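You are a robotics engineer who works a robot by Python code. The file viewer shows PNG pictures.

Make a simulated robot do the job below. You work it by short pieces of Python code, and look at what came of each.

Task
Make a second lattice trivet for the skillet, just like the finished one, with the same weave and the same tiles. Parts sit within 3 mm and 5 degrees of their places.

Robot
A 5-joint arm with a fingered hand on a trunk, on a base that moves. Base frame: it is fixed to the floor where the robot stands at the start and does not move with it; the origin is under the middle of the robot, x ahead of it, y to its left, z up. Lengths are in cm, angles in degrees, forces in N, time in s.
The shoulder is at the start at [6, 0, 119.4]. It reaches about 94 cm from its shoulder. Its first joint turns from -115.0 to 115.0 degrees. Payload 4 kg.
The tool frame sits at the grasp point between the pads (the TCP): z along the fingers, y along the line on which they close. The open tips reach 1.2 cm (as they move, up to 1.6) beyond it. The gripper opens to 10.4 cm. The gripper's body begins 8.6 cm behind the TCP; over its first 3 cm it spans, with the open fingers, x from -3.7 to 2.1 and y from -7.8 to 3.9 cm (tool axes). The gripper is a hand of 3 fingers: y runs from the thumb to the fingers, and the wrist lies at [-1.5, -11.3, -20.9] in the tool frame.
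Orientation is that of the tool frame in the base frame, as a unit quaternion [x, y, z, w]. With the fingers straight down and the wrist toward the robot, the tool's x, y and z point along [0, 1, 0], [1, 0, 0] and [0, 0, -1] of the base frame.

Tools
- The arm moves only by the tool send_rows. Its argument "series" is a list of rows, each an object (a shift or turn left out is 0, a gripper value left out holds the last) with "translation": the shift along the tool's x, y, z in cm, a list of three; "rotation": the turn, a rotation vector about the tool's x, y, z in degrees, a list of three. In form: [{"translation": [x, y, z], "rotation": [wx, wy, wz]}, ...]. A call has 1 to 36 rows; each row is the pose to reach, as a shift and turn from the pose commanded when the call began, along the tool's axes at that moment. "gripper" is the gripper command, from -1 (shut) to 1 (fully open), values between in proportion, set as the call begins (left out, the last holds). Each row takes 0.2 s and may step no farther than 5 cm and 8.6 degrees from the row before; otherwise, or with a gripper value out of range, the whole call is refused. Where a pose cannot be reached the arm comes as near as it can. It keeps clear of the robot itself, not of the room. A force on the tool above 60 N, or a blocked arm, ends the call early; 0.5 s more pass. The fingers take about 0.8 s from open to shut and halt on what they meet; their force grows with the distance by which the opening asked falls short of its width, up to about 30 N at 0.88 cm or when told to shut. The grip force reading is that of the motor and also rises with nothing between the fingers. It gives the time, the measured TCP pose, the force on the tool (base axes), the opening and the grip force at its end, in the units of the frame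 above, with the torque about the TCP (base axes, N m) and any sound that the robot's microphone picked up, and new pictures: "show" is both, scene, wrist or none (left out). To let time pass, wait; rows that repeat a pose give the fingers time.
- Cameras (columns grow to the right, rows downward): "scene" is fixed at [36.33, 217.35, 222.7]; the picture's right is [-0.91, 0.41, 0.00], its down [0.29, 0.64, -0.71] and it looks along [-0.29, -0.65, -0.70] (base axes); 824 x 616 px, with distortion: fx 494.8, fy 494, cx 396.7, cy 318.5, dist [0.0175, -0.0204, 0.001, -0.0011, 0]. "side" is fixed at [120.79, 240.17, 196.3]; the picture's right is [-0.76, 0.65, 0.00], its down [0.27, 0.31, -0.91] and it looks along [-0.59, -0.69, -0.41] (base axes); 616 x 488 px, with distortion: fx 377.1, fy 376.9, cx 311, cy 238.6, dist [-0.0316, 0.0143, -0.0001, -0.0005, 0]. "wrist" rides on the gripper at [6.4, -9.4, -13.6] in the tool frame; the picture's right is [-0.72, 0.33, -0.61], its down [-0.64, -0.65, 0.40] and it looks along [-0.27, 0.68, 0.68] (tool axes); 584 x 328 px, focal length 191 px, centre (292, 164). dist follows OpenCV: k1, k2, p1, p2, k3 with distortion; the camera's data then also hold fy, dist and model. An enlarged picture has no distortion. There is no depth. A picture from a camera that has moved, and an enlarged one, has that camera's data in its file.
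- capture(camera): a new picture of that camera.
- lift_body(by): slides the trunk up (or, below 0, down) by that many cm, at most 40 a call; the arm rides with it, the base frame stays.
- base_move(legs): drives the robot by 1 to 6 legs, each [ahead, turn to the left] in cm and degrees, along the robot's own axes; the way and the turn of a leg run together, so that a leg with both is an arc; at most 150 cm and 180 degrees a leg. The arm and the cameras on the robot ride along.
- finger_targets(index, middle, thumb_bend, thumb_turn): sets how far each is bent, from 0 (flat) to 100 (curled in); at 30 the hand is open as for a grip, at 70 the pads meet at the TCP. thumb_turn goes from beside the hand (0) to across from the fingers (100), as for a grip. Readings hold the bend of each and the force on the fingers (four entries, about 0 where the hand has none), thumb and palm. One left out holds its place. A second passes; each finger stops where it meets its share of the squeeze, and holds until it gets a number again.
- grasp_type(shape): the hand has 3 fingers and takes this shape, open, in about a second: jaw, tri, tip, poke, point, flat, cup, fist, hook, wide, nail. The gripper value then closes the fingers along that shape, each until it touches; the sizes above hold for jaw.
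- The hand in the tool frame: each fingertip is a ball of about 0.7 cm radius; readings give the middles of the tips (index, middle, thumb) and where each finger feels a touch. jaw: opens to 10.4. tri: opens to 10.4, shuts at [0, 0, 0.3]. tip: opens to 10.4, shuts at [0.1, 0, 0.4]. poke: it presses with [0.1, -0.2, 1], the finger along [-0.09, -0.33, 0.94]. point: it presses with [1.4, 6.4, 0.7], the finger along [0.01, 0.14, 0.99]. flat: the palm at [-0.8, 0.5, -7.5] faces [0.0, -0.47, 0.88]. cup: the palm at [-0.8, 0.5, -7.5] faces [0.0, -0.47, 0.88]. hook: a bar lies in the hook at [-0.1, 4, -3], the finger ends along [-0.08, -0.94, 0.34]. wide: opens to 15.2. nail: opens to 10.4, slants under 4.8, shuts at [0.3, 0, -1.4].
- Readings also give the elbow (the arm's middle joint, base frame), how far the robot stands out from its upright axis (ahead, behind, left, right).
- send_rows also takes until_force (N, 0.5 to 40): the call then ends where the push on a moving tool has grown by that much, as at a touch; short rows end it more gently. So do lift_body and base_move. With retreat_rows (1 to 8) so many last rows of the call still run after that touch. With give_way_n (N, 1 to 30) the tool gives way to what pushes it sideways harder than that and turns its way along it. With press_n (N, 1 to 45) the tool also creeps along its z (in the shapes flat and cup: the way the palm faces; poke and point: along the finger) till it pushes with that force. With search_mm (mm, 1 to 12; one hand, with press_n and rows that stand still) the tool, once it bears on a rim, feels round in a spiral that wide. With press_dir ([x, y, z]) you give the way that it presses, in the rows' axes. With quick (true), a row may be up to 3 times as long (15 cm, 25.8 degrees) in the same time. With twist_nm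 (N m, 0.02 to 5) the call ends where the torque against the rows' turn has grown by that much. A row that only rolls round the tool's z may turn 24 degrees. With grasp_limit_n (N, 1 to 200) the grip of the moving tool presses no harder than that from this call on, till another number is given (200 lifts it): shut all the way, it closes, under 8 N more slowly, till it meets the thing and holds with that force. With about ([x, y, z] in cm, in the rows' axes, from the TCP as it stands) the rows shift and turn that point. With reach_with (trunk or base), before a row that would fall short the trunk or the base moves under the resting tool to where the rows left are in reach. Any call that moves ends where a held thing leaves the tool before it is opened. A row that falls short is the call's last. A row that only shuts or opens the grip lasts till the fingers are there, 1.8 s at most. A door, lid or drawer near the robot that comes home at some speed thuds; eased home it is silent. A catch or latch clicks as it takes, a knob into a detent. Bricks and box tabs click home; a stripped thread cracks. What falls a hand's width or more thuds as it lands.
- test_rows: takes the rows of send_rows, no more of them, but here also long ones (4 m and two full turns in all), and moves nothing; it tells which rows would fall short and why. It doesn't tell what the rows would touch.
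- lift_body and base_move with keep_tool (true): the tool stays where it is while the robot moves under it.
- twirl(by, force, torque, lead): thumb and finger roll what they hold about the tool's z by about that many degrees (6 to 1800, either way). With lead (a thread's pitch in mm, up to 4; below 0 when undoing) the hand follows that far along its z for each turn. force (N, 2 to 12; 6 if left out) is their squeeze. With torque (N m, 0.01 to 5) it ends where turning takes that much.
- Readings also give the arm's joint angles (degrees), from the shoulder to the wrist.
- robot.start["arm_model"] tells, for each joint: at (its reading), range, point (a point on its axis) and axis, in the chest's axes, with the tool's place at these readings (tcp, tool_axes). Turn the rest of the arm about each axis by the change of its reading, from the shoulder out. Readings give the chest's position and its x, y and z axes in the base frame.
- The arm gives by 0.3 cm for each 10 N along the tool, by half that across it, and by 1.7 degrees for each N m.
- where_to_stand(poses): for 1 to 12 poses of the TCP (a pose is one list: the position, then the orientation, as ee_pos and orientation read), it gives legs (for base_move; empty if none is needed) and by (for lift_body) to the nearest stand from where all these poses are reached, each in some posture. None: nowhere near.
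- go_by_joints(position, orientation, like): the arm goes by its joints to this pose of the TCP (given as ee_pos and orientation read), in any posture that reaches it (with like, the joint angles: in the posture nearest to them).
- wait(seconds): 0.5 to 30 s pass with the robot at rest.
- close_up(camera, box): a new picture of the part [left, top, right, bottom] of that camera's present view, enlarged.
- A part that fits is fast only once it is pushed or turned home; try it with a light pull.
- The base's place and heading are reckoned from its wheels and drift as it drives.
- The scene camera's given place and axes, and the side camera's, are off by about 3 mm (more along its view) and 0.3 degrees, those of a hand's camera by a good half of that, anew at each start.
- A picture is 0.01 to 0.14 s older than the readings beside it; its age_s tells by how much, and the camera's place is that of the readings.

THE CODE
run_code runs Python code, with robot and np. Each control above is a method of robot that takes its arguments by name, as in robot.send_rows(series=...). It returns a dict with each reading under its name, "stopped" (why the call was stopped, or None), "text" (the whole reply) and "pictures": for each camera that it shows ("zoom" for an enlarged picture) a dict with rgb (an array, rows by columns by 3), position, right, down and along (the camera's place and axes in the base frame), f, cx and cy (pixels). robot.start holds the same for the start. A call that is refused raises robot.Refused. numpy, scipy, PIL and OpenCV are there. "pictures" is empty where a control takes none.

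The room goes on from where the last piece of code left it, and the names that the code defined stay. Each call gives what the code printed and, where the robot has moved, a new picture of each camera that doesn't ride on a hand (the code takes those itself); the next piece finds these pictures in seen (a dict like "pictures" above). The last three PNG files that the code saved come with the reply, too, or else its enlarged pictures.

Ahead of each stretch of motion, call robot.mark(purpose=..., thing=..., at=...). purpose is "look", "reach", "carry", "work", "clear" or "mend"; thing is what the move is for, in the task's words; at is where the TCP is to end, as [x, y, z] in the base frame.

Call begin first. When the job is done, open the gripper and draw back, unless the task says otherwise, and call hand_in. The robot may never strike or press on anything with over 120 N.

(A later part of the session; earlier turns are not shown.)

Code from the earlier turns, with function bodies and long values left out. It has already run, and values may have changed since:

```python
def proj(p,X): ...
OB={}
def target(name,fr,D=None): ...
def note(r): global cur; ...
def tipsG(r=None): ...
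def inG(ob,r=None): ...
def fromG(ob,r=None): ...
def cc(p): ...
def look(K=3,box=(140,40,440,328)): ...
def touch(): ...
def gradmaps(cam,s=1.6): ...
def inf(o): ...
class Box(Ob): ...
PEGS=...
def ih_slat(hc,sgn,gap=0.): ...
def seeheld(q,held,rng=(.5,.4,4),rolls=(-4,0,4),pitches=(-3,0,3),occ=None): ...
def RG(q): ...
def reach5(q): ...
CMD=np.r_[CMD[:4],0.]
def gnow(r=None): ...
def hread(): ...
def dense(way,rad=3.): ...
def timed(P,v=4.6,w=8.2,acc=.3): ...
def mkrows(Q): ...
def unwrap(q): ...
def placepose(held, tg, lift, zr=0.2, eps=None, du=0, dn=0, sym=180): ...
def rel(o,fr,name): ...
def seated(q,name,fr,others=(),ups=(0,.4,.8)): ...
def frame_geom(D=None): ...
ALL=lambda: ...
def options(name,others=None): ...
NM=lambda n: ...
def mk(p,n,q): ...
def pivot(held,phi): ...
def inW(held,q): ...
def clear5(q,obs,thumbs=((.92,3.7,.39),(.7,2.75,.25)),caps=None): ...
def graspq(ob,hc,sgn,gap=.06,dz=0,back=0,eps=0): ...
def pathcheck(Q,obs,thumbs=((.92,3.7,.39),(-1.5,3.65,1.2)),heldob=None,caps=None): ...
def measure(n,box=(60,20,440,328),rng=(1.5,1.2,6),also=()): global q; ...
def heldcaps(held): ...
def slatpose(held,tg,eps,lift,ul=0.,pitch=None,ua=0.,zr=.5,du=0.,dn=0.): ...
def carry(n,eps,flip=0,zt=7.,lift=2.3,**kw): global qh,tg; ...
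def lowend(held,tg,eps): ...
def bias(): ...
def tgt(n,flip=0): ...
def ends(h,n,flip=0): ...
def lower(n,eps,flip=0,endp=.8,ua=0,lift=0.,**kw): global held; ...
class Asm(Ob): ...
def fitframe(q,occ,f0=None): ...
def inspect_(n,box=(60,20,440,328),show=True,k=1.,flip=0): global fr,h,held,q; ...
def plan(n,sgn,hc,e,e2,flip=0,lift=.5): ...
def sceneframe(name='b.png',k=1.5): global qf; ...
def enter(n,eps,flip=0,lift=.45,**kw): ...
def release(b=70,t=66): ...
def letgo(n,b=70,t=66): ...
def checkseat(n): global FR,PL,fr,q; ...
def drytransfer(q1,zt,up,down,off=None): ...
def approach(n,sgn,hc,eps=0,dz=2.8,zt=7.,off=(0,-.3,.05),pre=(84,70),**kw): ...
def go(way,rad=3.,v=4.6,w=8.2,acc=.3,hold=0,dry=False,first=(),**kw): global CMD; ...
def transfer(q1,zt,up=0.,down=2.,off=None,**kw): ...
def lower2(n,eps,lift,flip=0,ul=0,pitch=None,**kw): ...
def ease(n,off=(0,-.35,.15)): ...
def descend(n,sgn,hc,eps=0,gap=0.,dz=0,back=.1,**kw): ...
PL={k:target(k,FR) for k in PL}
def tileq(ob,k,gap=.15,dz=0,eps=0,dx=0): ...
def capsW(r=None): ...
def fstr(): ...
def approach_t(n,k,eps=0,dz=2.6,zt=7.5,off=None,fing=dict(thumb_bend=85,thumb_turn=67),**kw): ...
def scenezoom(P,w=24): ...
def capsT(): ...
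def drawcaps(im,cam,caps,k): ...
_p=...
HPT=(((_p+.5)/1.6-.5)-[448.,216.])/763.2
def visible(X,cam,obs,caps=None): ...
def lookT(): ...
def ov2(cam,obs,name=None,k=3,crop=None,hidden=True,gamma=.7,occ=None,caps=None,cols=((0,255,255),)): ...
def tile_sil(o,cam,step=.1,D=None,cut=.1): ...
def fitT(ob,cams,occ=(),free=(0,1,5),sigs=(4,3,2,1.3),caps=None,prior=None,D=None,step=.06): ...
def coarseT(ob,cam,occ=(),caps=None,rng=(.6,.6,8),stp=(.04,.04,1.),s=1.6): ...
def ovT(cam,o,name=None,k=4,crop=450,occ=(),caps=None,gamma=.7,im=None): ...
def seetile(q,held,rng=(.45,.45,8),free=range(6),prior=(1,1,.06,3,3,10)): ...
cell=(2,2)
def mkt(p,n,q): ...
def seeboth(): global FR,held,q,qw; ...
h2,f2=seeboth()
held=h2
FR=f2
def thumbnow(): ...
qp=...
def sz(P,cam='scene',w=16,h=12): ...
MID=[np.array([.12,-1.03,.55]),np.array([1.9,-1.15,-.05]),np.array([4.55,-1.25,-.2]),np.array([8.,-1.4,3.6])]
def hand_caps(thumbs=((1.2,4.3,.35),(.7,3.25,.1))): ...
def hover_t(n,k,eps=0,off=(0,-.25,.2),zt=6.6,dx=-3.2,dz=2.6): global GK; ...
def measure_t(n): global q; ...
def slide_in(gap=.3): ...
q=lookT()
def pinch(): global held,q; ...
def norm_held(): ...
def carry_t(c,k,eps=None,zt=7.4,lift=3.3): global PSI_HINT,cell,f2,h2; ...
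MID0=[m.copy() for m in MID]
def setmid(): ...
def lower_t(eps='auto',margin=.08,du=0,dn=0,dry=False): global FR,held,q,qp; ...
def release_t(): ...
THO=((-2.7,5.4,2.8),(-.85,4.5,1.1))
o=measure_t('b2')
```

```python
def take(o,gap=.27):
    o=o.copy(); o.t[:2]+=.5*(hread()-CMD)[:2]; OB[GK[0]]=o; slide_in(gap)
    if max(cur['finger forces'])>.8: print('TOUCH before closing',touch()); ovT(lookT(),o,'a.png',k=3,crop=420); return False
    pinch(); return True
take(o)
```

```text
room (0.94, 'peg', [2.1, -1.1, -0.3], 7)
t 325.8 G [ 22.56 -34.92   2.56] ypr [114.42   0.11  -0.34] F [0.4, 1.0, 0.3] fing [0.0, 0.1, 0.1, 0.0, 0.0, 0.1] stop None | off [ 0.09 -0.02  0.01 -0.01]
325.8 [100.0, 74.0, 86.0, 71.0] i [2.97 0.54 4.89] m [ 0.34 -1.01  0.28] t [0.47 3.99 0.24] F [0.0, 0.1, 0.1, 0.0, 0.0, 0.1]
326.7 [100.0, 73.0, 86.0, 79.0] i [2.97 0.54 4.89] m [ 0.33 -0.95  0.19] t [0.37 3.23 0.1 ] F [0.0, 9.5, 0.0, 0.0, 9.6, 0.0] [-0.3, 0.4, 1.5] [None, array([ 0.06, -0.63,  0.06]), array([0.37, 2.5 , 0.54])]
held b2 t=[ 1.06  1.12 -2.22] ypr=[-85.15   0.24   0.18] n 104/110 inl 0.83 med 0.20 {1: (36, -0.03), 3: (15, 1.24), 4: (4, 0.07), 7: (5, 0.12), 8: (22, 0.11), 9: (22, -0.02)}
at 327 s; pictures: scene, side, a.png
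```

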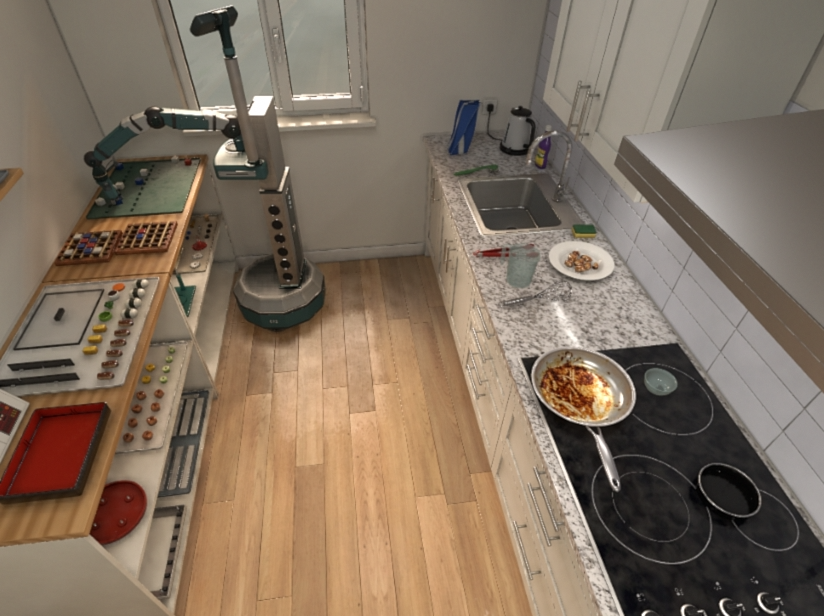

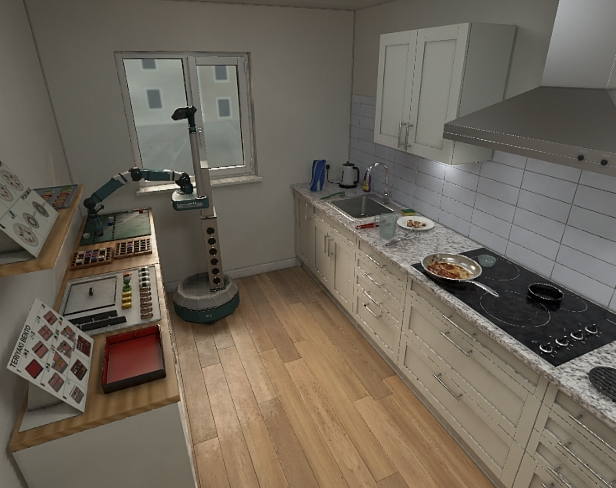

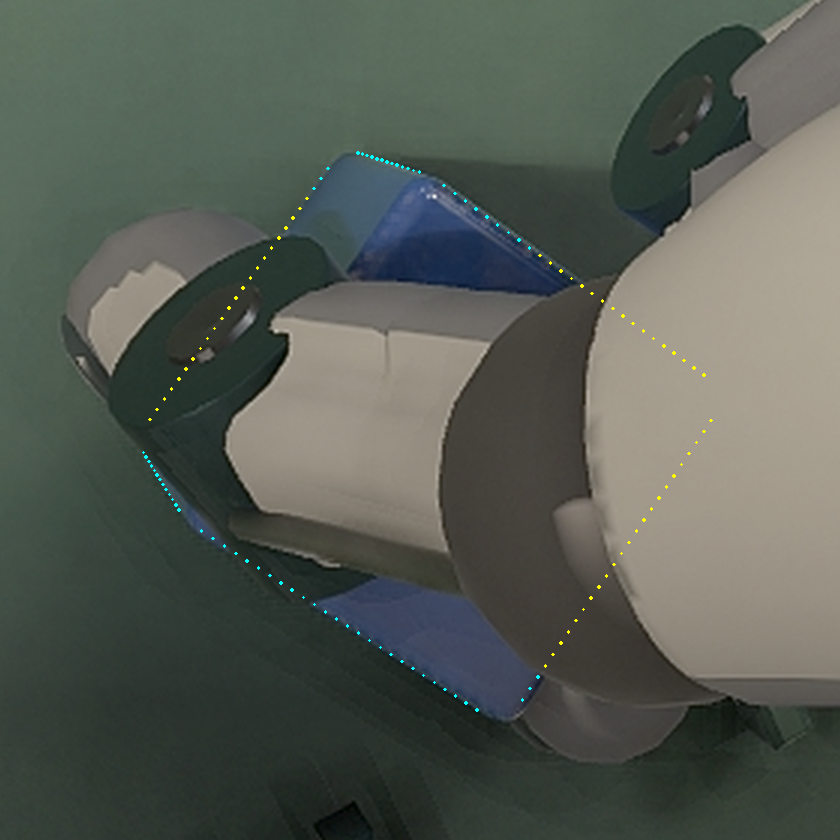

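```python
def lookT():
    q=look(4,(200,130,346,240)); g,Rg=gnow(); t=tipsG()[2]
    d=(proj(q,g+Rg@(t+[0,0,1]))-proj(q,g+Rg@np.array([.51,3.3,1.09])))[0]/q['f']
    w=np.clip((1000-_p[:,0])/450,0,1)*~((_p[:,0]>730)&(_p[:,1]<370)); q['poly']=HPT+np.outer(w,d); return q
setmid(); carry_t((2,3),2)
```

```text
place [ -1.35  -0.68   4.35 174.21   0.3 ] b2 t=[-2.51 -1.68  2.12] ypr=[179.06   0.     0.  ] [  60.  -121.8   52.5] [(-0.05, 'D3', [4.6, -1.2, -0.4]), (0.05, 'L4', [3.5, -1.2, -0.4]), (0.56, 'D2', [0.4, 3.2, 0.1])]
15 (1.16, 'c22', [0.1, -0.1, -1.8], 9) (2.22, 'D3', [4.6, -1.2, -0.4], 12)
t 330.3 G [-1.28 -0.88  6.7 ] ypr [174.01   0.35  -0.51] F [-0.1, 0.3, 0.7] fing [0.0, 8.7, 0.1, 0.0, 8.7, 0.1] stop None | off [ 0.07 -0.19  0.05 -0.21]
330.3 [100.0, 73.0, 84.0, 79.0] i [2.97 0.54 4.89] m [ 0.39 -0.99 -0.05] t [0.26 3.13 0.23] F [0.0, 8.7, 0.1, 0.0, 8.7, 0.1]
held b2 t=[ 1.04  1.29 -2.21] ypr=[ 8.32 -1.16  0.64] n 87/88 inl 0.95 med 0.24 {2: (11, -0.01), 5: (22, -0.11), 7: (23, -0.12), 9: (9, -0.8), 11: (22, -0.18)}
frame frame t=[-0.74  0.05  0.03] ypr=[-1.17 -0.02 -0.27] n 4146/4218 inl 0.80 med 0.43
at 330 s; pictures: scene, side, a.png, b.png
```

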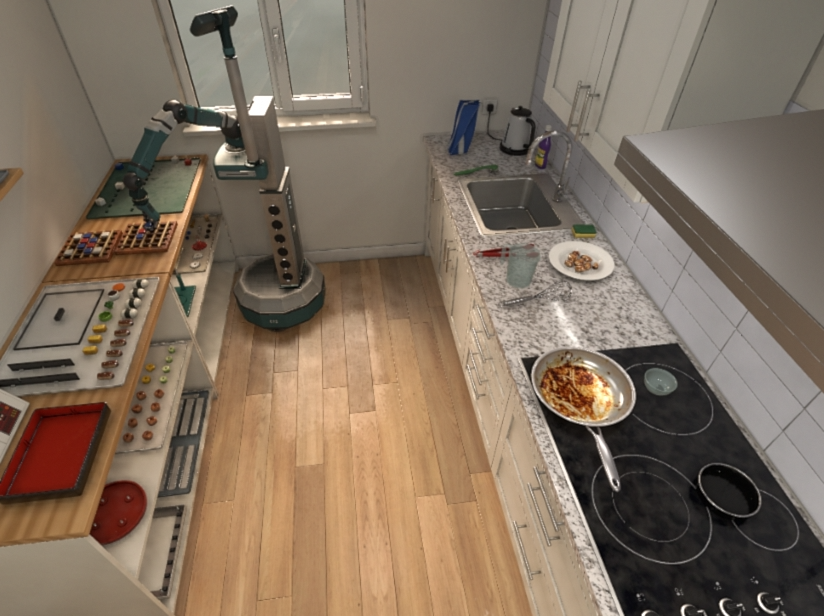

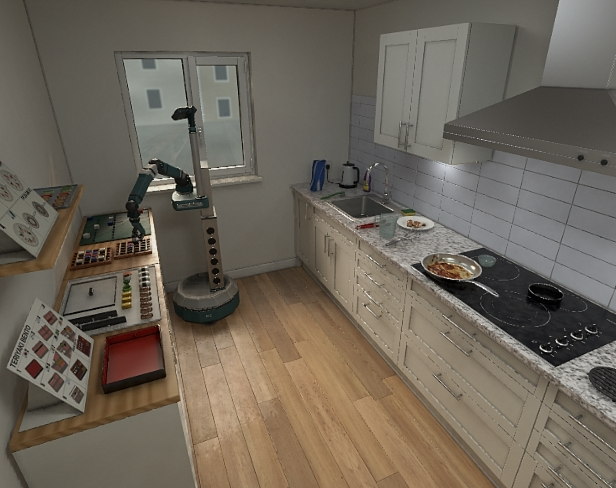

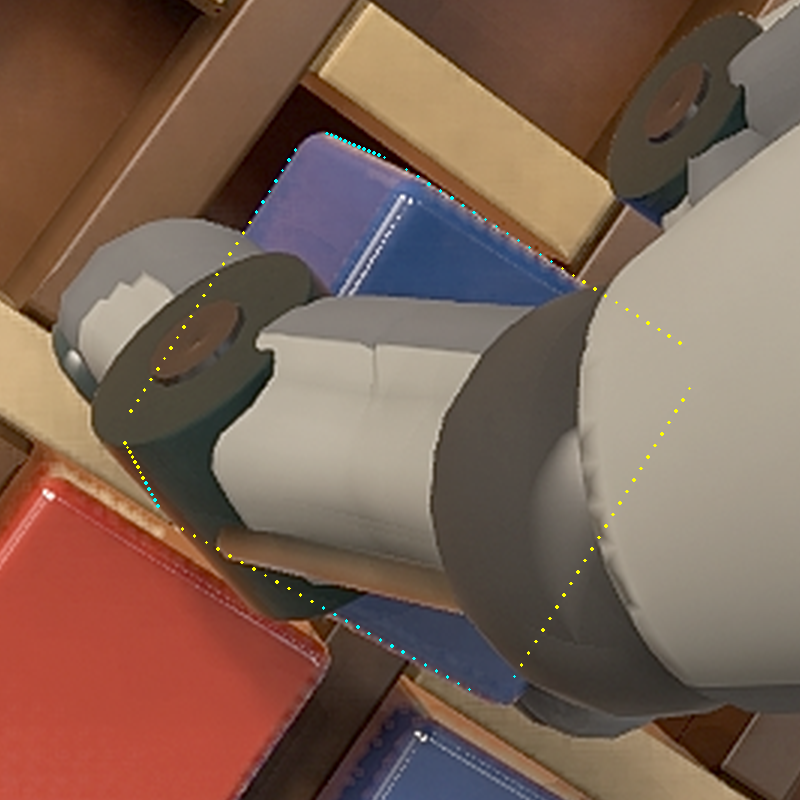

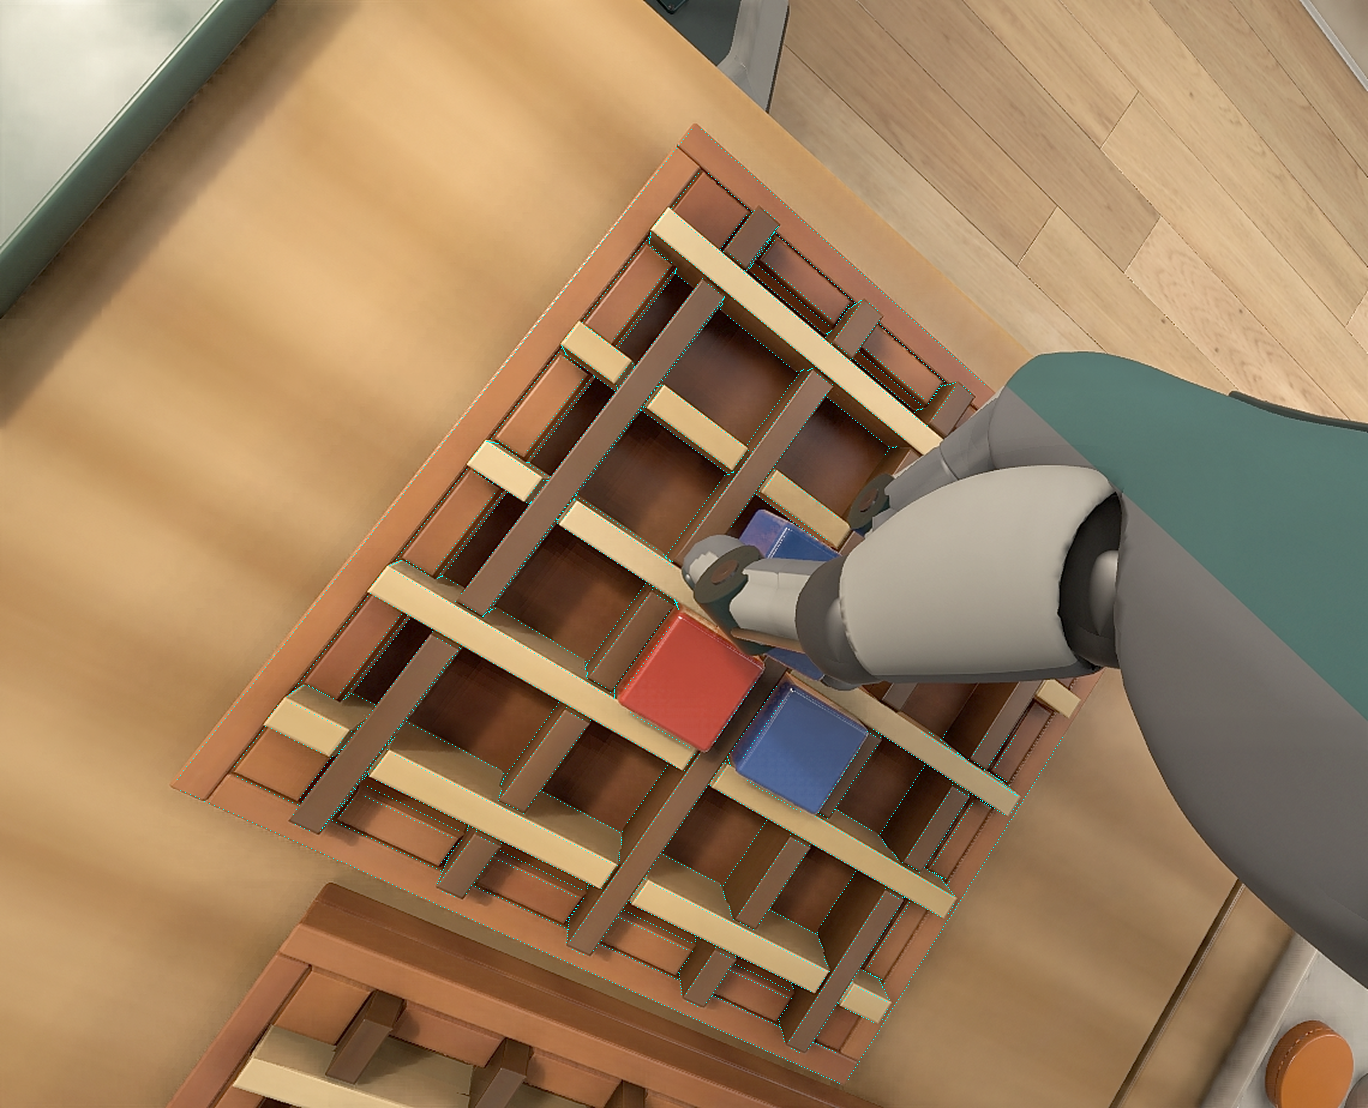

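```python
def near_t(eps='auto',lift=2.3):
    global held,FR,h2,f2
    held=h2; FR=f2; setmid(); tg=target(cell,FR)
    if eps=='auto':
        eps=placepose(held,tg,1.,zr=.5,sym=90)[0][4]
        if abs(eps-CMD[4])<1.5: eps=CMD[4]
        while reach5(placepose(held,tg,1.,zr=.5,sym=90,eps=eps)[0])[0]>69.55: eps+=.25
    qa,oa=placepose(held,tg,lift,zr=.2,sym=90,eps=eps); go([qa],v=.8,w=3); print(fstr())
    h2,f2=seeboth(); tg=target(cell,f2); o=fromG(h2); print('vs seat',((o.t+o.R@[0,0,.2]-tg.t)@tg.R).round(2),'yaw',round(float((o.yaw()-tg.yaw()+45)%90-45),2))
near_t()
```

```text
t 331.6 G [-1.45 -0.93  5.66] ypr [170.47   0.18  -0.36] F [0.2, 0.0, -0.6] fing [0.0, 8.8, 0.0, 0.0, 8.8, 0.0] stop None | off [ 0.1  -0.12  0.06 -0.04]
331.6 [100.0, 73.0, 84.0, 79.0] i [2.97 0.54 4.89] m [ 0.39 -0.99 -0.05] t [0.26 3.13 0.23] F [0.0, 8.8, 0.0, 0.0, 8.8, 0.0]
held b2 t=[ 0.89  1.3  -2.19] ypr=[7.74 1.55 3.78] n 100/101 inl 0.83 med 0.24 {1: (2, -0.48), 2: (9, -0.13), 5: (25, -0.1), 7: (20, 0.2), 9: (22, -0.08), 11: (22, 0.87)}
frame frame t=[-0.72  0.05  0.04] ypr=[-1.33 -0.1  -0.21] n 4121/4192 inl 0.78 med 0.45
vs seat [ 0.13 -0.03  2.56] yaw -0.43
at 332 s; pictures: scene, side, a.png, b.png
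```

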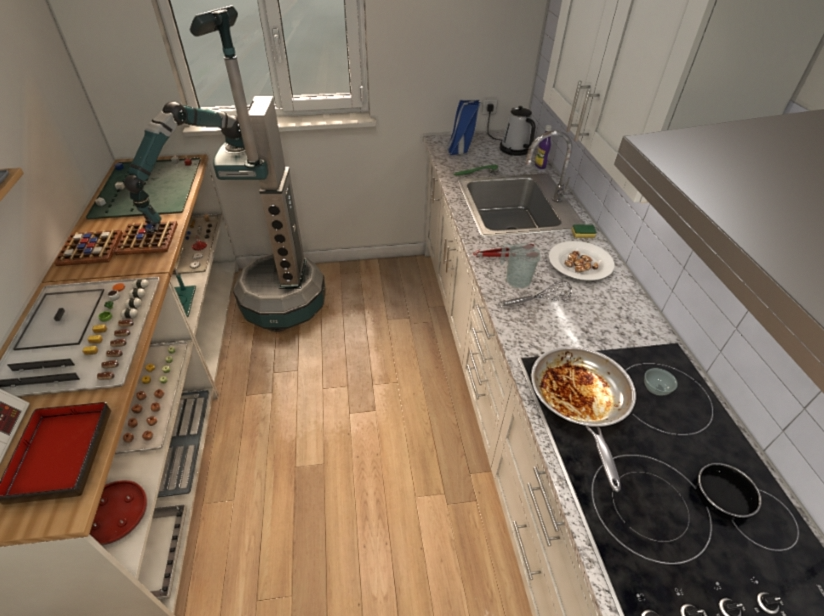

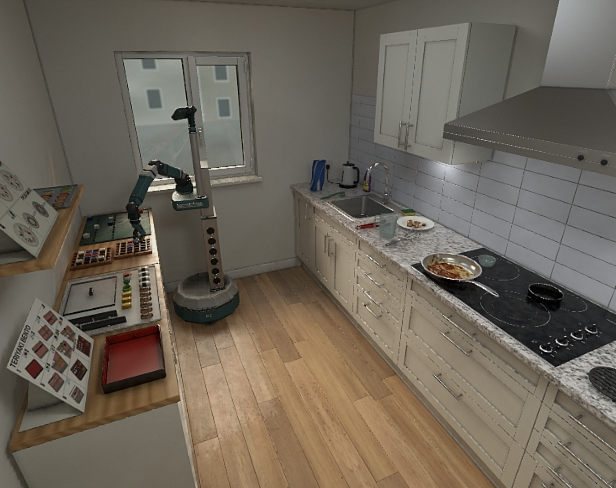

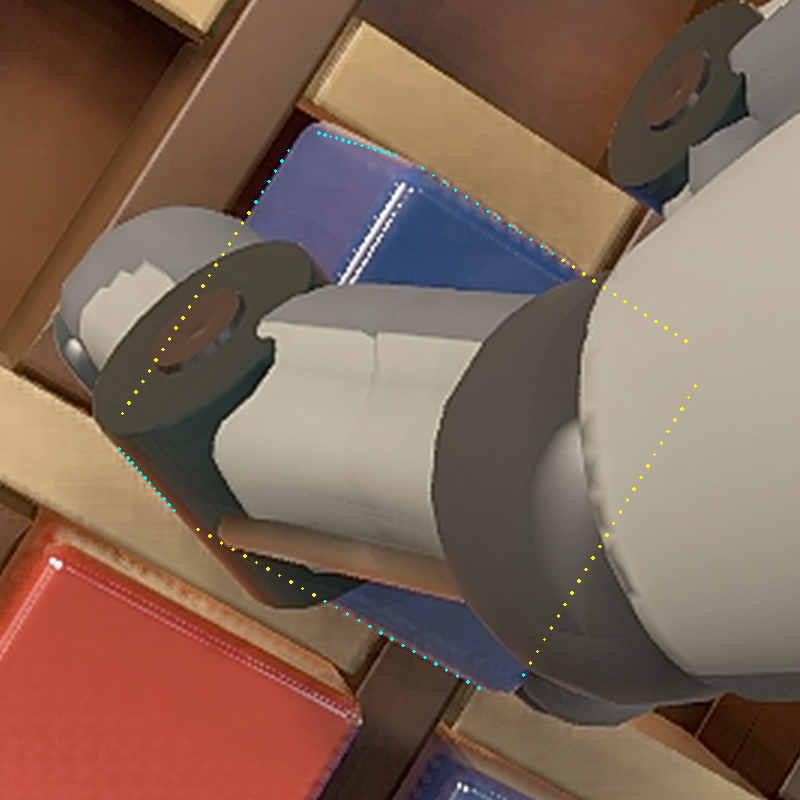

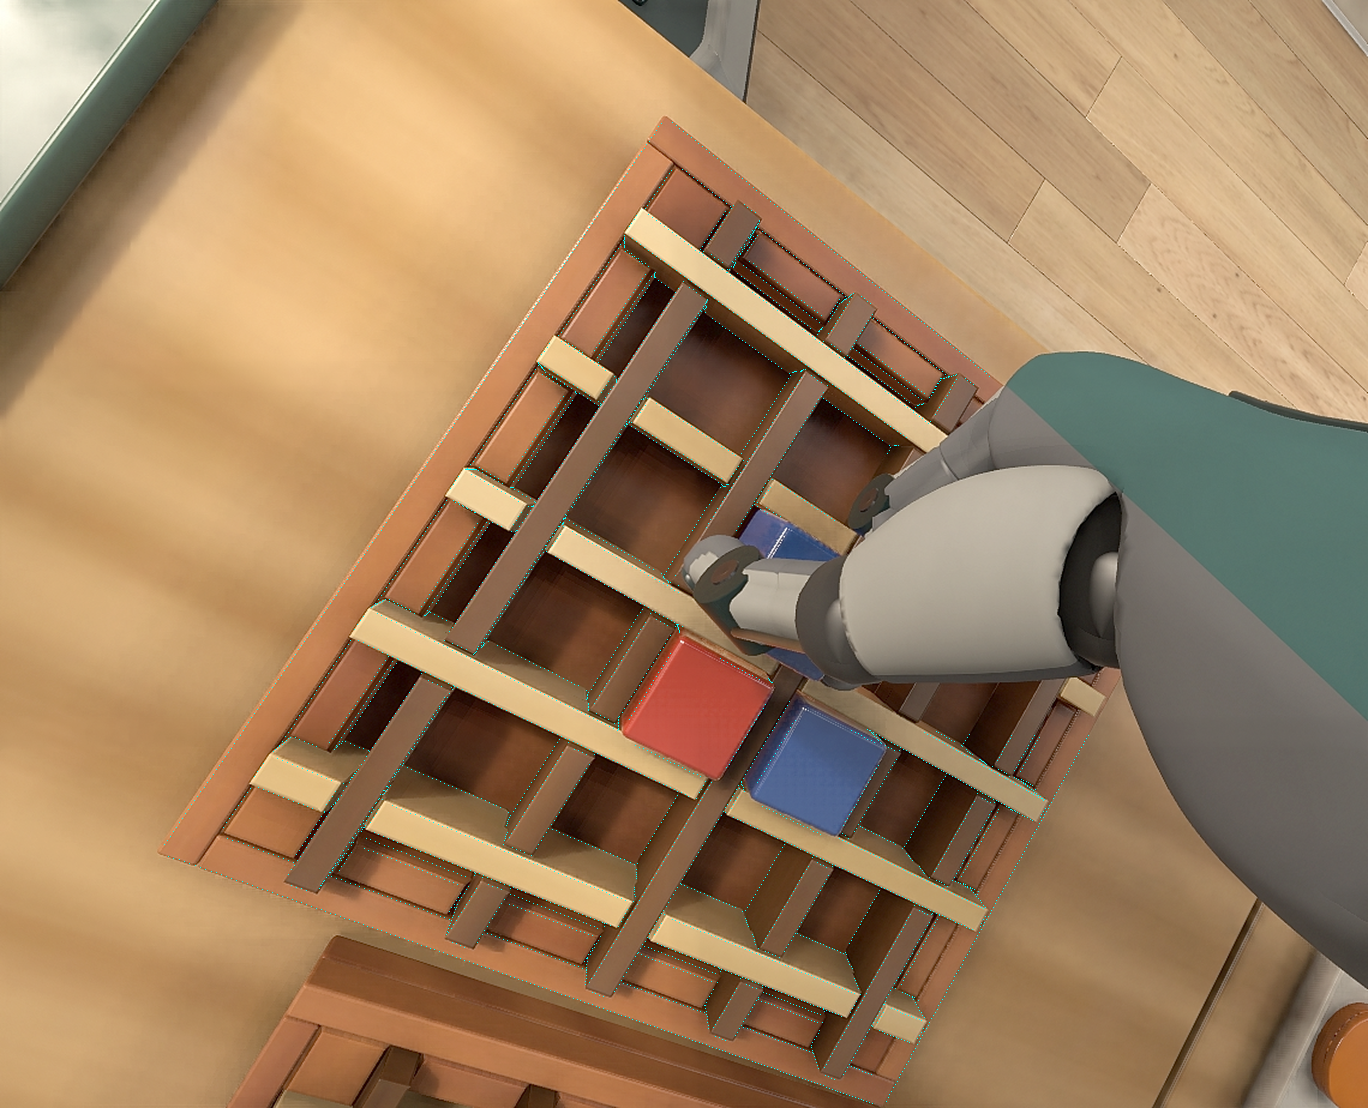

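```python
def lookT():
    q=look(4,(200,130,346,240)); g,Rg=gnow(); t=tipsG()[2]
    d=(proj(q,g+Rg@(t+[0,0,1]))-proj(q,g+Rg@np.array([.51,3.3,1.09])))[0]/q['f']
    low=(_p[:,1]>450)&(_p[:,0]<670); w=np.clip((1000-_p[:,0])/450,0,1)*~((_p[:,0]>730)&(_p[:,1]<370))
    q['poly']=HPT+np.outer(w,d)+np.outer(low,np.array([-1,1.])*(3+(10 if t[0]<.45 else 0))/1.6/763.2); return q
h2=held.copy(); lower_t()
```

```text
lift 1.20 [ -1.54  -0.82   4.49 170.35   0.3 ] b2 t=[-2.78 -1.9   2.28] ypr=[178.67  -0.98   0.4 ] [(0.12, 'L4', [3.6, -1.2, -0.5]), (0.13, 'D3', [2.1, -1.1, -0.5]), (0.84, 'L3', [0.4, -1.0, -0.0])]
t 333.3 G [-1.56 -0.91  4.64] ypr [170.52   0.15  -0.51] F [-0.3, 1.1, -0.8] fing [0.1, 9.5, 0.0, 0.0, 8.8, 0.0] stop None | off [-0.02 -0.09  0.15  0.17]
333.3 [100.0, 73.0, 84.0, 79.0] i [2.97 0.54 4.89] m [ 0.39 -0.99 -0.05] t [0.26 3.13 0.23] F [0.1, 9.5, 0.0, 0.0, 8.8, 0.0]
held b2 t=[ 1.01  1.21 -2.1 ] ypr=[ 7.7  -0.57  1.34] | vs seat [0.04 0.06 1.35] n 77/77 inl 0.90 med 0.20
at 333 s; pictures: scene, side, a.png
```

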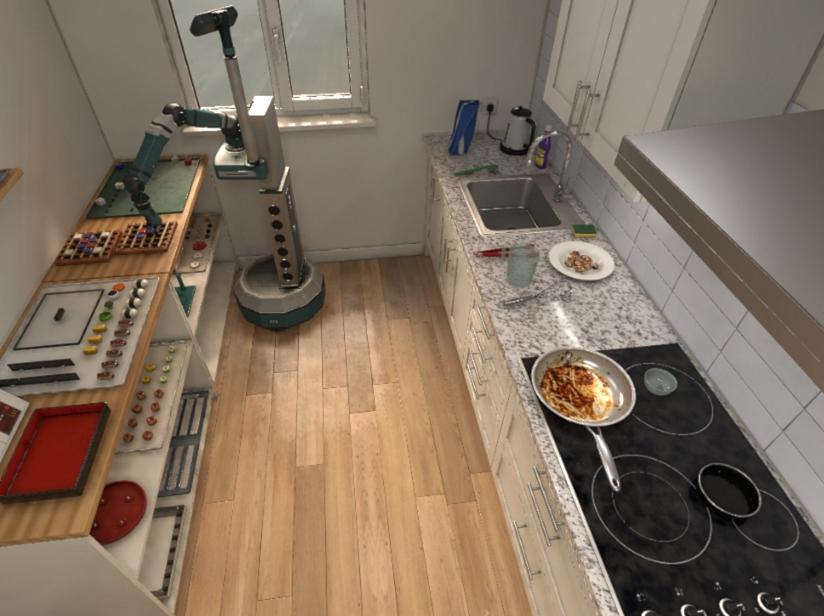

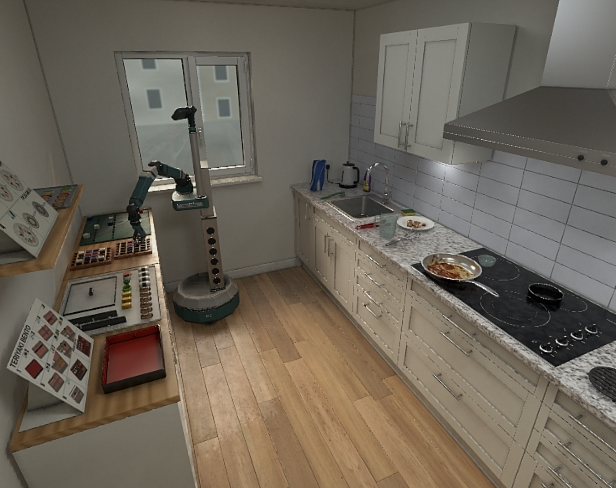

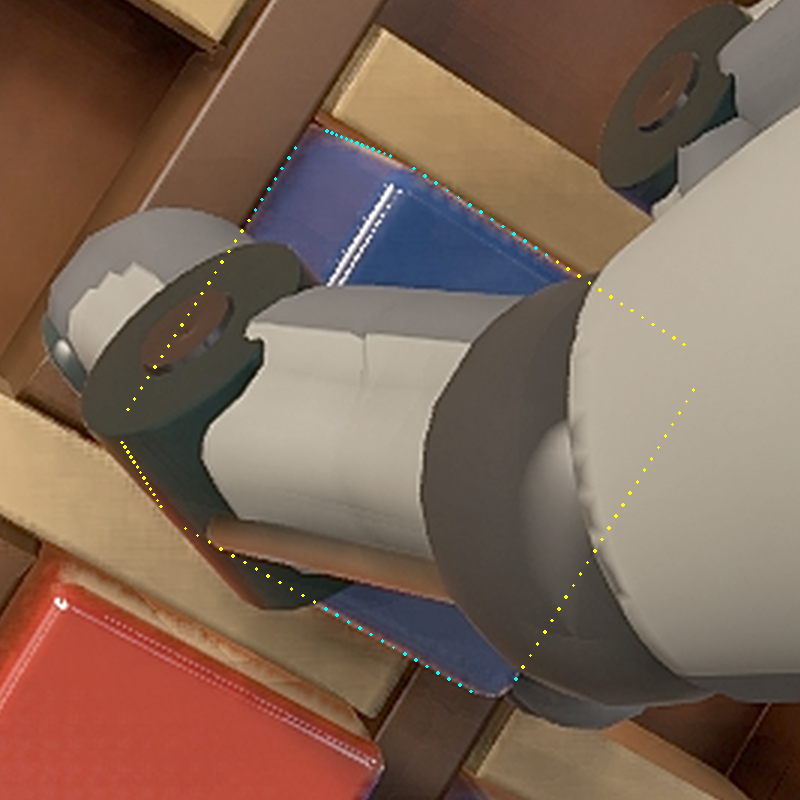

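```python
release_t()
```

```text
334.6 [100.0, 73.0, 34.0, 68.0] i [2.97 0.54 4.89] m [ 0.45 -0.97  0.07] t [-1.64  4.67  1.46] F [0.1, 0.1, 0.0, 0.1, 0.0, 0.1] [-0.3, 0.2, 0.0] None
at 335 s; pictures: scene, side, b.png
```

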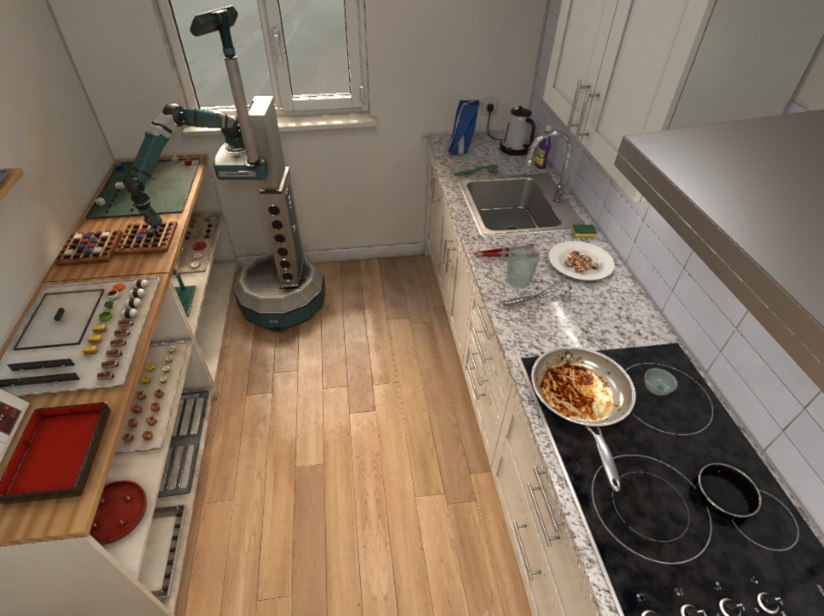

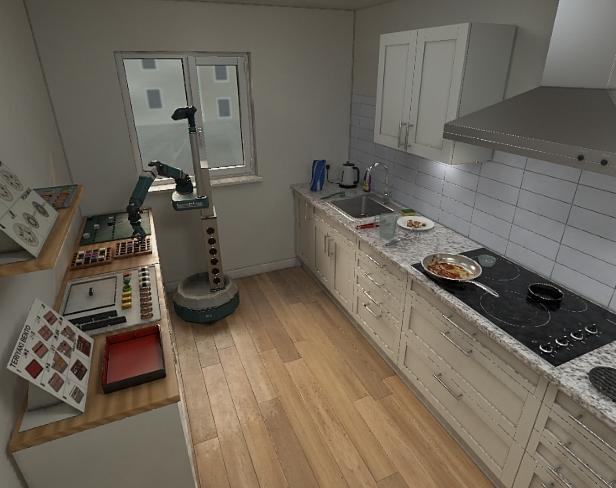

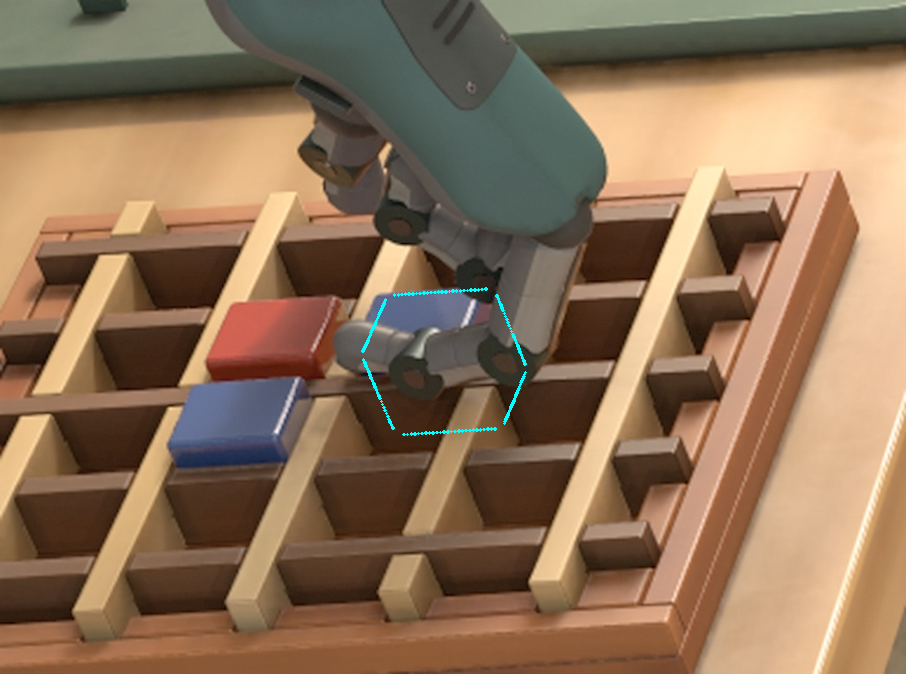

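```python
TIH=np.array([.8,1.15,-2.2]); TY=3.
def hover_t(n,k,eps=0,off=None,zt=6.6,dx=-3.2,dz=2.6,fing=dict(thumb_bend=83,thumb_turn=66)):
    global GK
    GK=(n,k,eps); qq=tileq(OB[n],k,dz=dz,eps=eps,dx=dx); Q=drytransfer(qq,zt,1.3,.2,off); w=pathcheck(Q[2:],ALL()+PEGS,THO); print(len(Q),'rows, least room',w); assert w[0]>.45
    mkt('reach',n,tileq(OB[n],k,eps=eps)); transfer(qq,zt,up=1.3,down=.2,off=off); print(fstr())
    note(robot.finger_targets(**fing)); print(fstr(),(hread()-CMD)[:4].round(2)); setmid()
hover_t('r2',1,fing=dict(middle=75,thumb_bend=83,thumb_turn=66)); o=measure_t('r2'); sceneframe('b.png')
```

```text
20 rows, least room (1.56, 'c23', [3.2, -1.2, -0.4], 0)
t 339.1 G [ -5.4  -70.41   4.76] ypr [82.6  -0.01  0.05] F [-0.2, 0.1, 0.4] fing [0.1, 0.0, 0.1, 0.1, 0.1, 0.0] stop None | off [-0.11 -0.1  -0.34  0.19]
339.1 [100.0, 73.0, 34.0, 65.0] i [2.97 0.54 4.89] m [ 0.45 -0.97  0.07] t [-2.75  5.38  2.72] F [0.1, 0.0, 0.1, 0.1, 0.1, 0.0]
340.3 [100.0, 75.0, 83.0, 70.0] i [2.97 0.54 4.89] m [ 0.14 -1.02  0.46] t [-0.33  4.21  0.67] F [0.1, 0.1, 0.1, 0.1, 0.1, 0.1] [-0.08 -0.08 -0.33  0.41]
was [ -6.9  -72.52   0.3 ] -4.6 now [ -6.96 -72.59   0.3 ] -6.1 n 115/121 inl 0.72 med 0.14 [0.01 0.   0.32] {8: (21, -2.14), 1: (42, 0.04), 4: (15, 2.27), 7: (37, -0.14)}
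scene frame [-0.39 -0.17  0.04] -1.34 n 2282/2379 inl 0.65 med 0.75
at 340 s; pictures: scene, side, a.png, b.png
```

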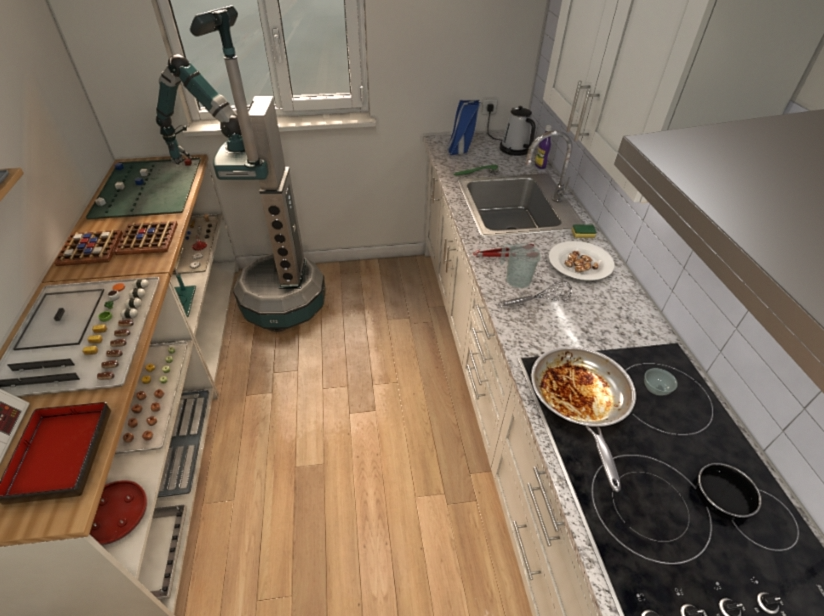

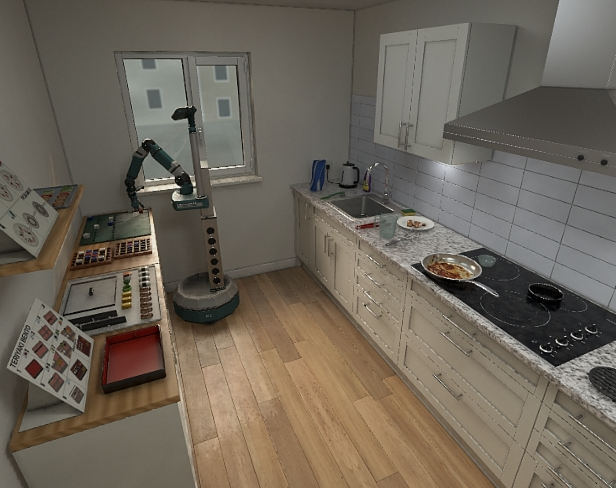

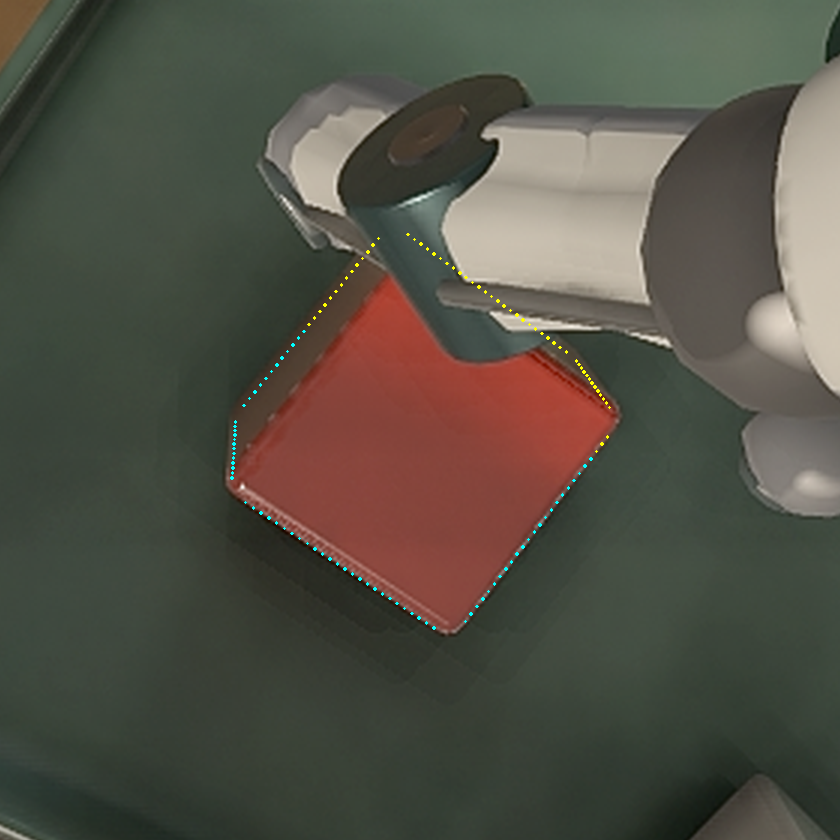

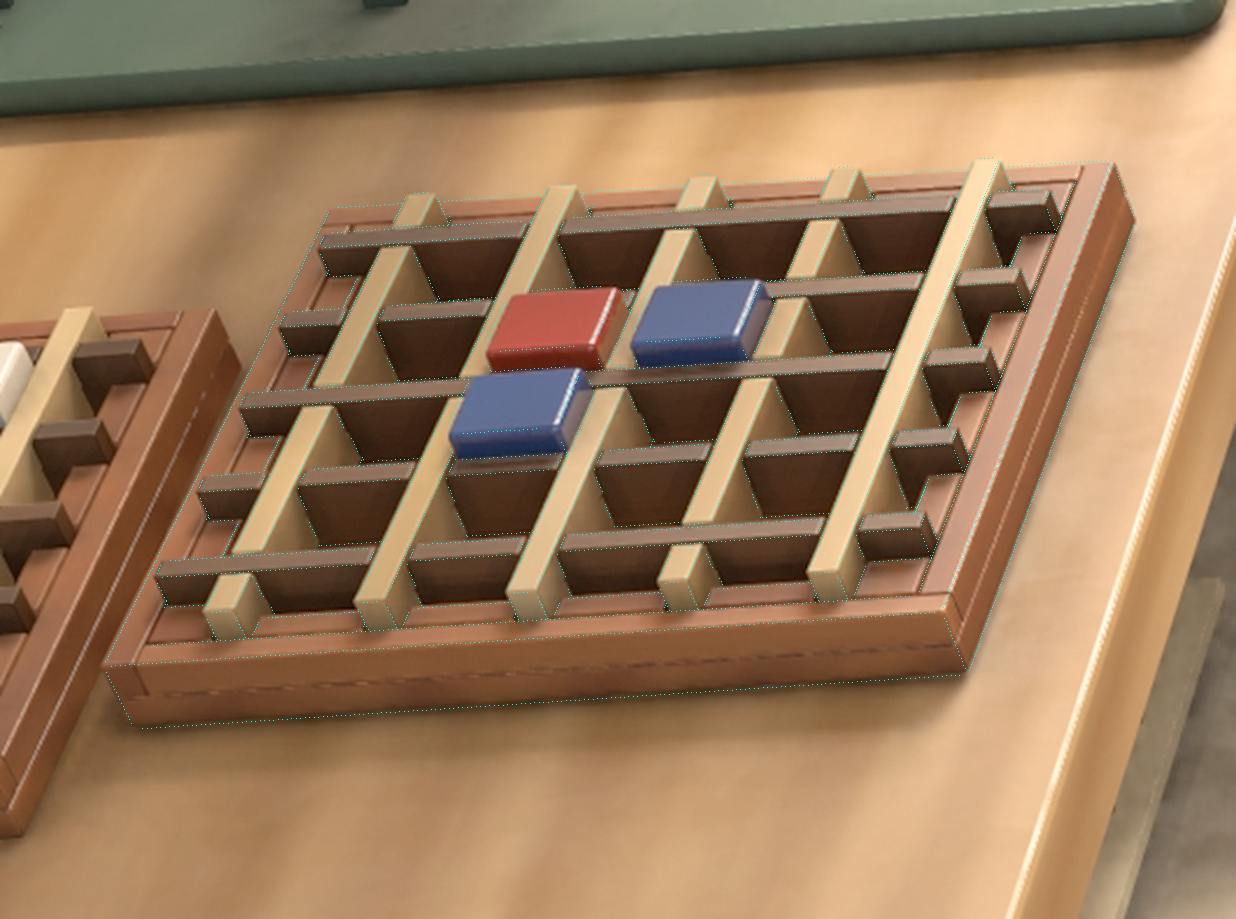

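```python
def measure_t(n):
    global q
    q=look(3,(150,100,364,328)); occ=[o for k,o in OB.items() if k!=n]+PEGS; o0=OB[n].copy(); o0.t[2]-=(hread()-CMD)[2]
    oc,sc=coarseT(o0,q,occ,capsW(),rng=(.7,.7,6),stp=(.06,.06,1.)); o=fitT(oc,[q],occ,caps=capsW(),free=(0,1,2,5),prior=[1,1,.06,1,1,10])
    print('was',OB[n].t.round(2),round(OB[n].yaw(),2),'now',o.t.round(2),round(o.yaw(),2),inf(o),o.info['sd'].round(2),o.info['edges'])
    ovT(q,o,'a.png',k=3,crop=420,occ=occ,caps=capsW()); return o
o=measure_t('r2')
```

```text
was [ -6.9  -72.52   0.3 ] -4.6 now [ -7.12 -72.44   0.82] -6.04 n 120/120 inl 1.00 med 0.09 [0.02 0.02 0.06 0.32] {8: (22, -0.26), 1: (42, 0.03), 4: (20, -0.25), 7: (36, -0.04)}
at 340 s; pictures: a.png
```

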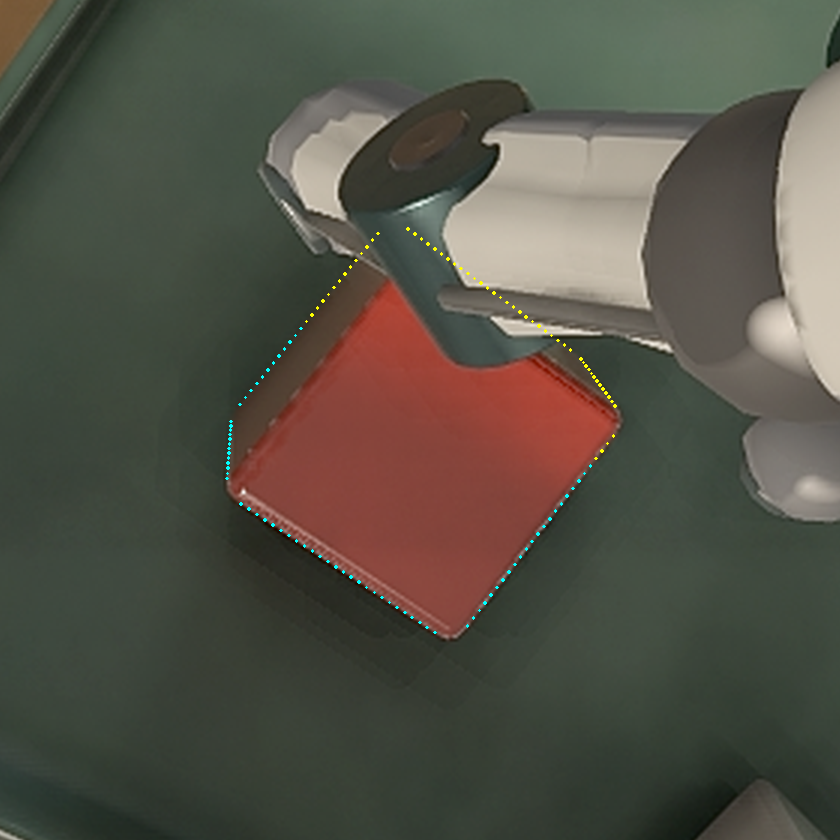

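```python
o.t[:]=[-7.08,-72.48,.65]; take(o)
```

```text
room (3.88, 'w4', [0.1, -1.0, 0.5], 7)
t 342.3 G [ -5.86 -73.53   2.56] ypr [81.08 -0.13  0.18] F [-0.2, 0.3, -0.1] fing [0.0, 0.0, 0.0, 0.1, 0.0, 0.1] stop None | off [-0.01  0.   -0.29  0.13]
342.3 [100.0, 75.0, 84.0, 71.0] i [2.97 0.54 4.89] m [ 0.14 -1.02  0.46] t [0.26 3.98 0.28] F [0.0, 0.0, 0.0, 0.1, 0.0, 0.1]
343.5 [100.0, 75.0, 83.0, 78.0] i [2.97 0.54 4.89] m [ 0.12 -0.85  0.5 ] t [0.15 3.41 0.23] F [0.0, 17.5, 0.1, 0.1, 18.0, 0.0] [0.4, -1.0, 0.4] [None, array([ 1.85, -0.13,  0.02]), array([0.17, 2.88, 0.75])]
held r2 t=[ 0.67  1.37 -1.81] ypr=[-81.41  -0.19  -0.13] n 77/77 inl 1.00 med 0.11 {1: (28, -0.01), 3: (16, 0.14), 4: (5, -0.07), 7: (6, 0.19), 9: (22, -0.03)}
at 343 s; pictures: scene, side, a.png
```

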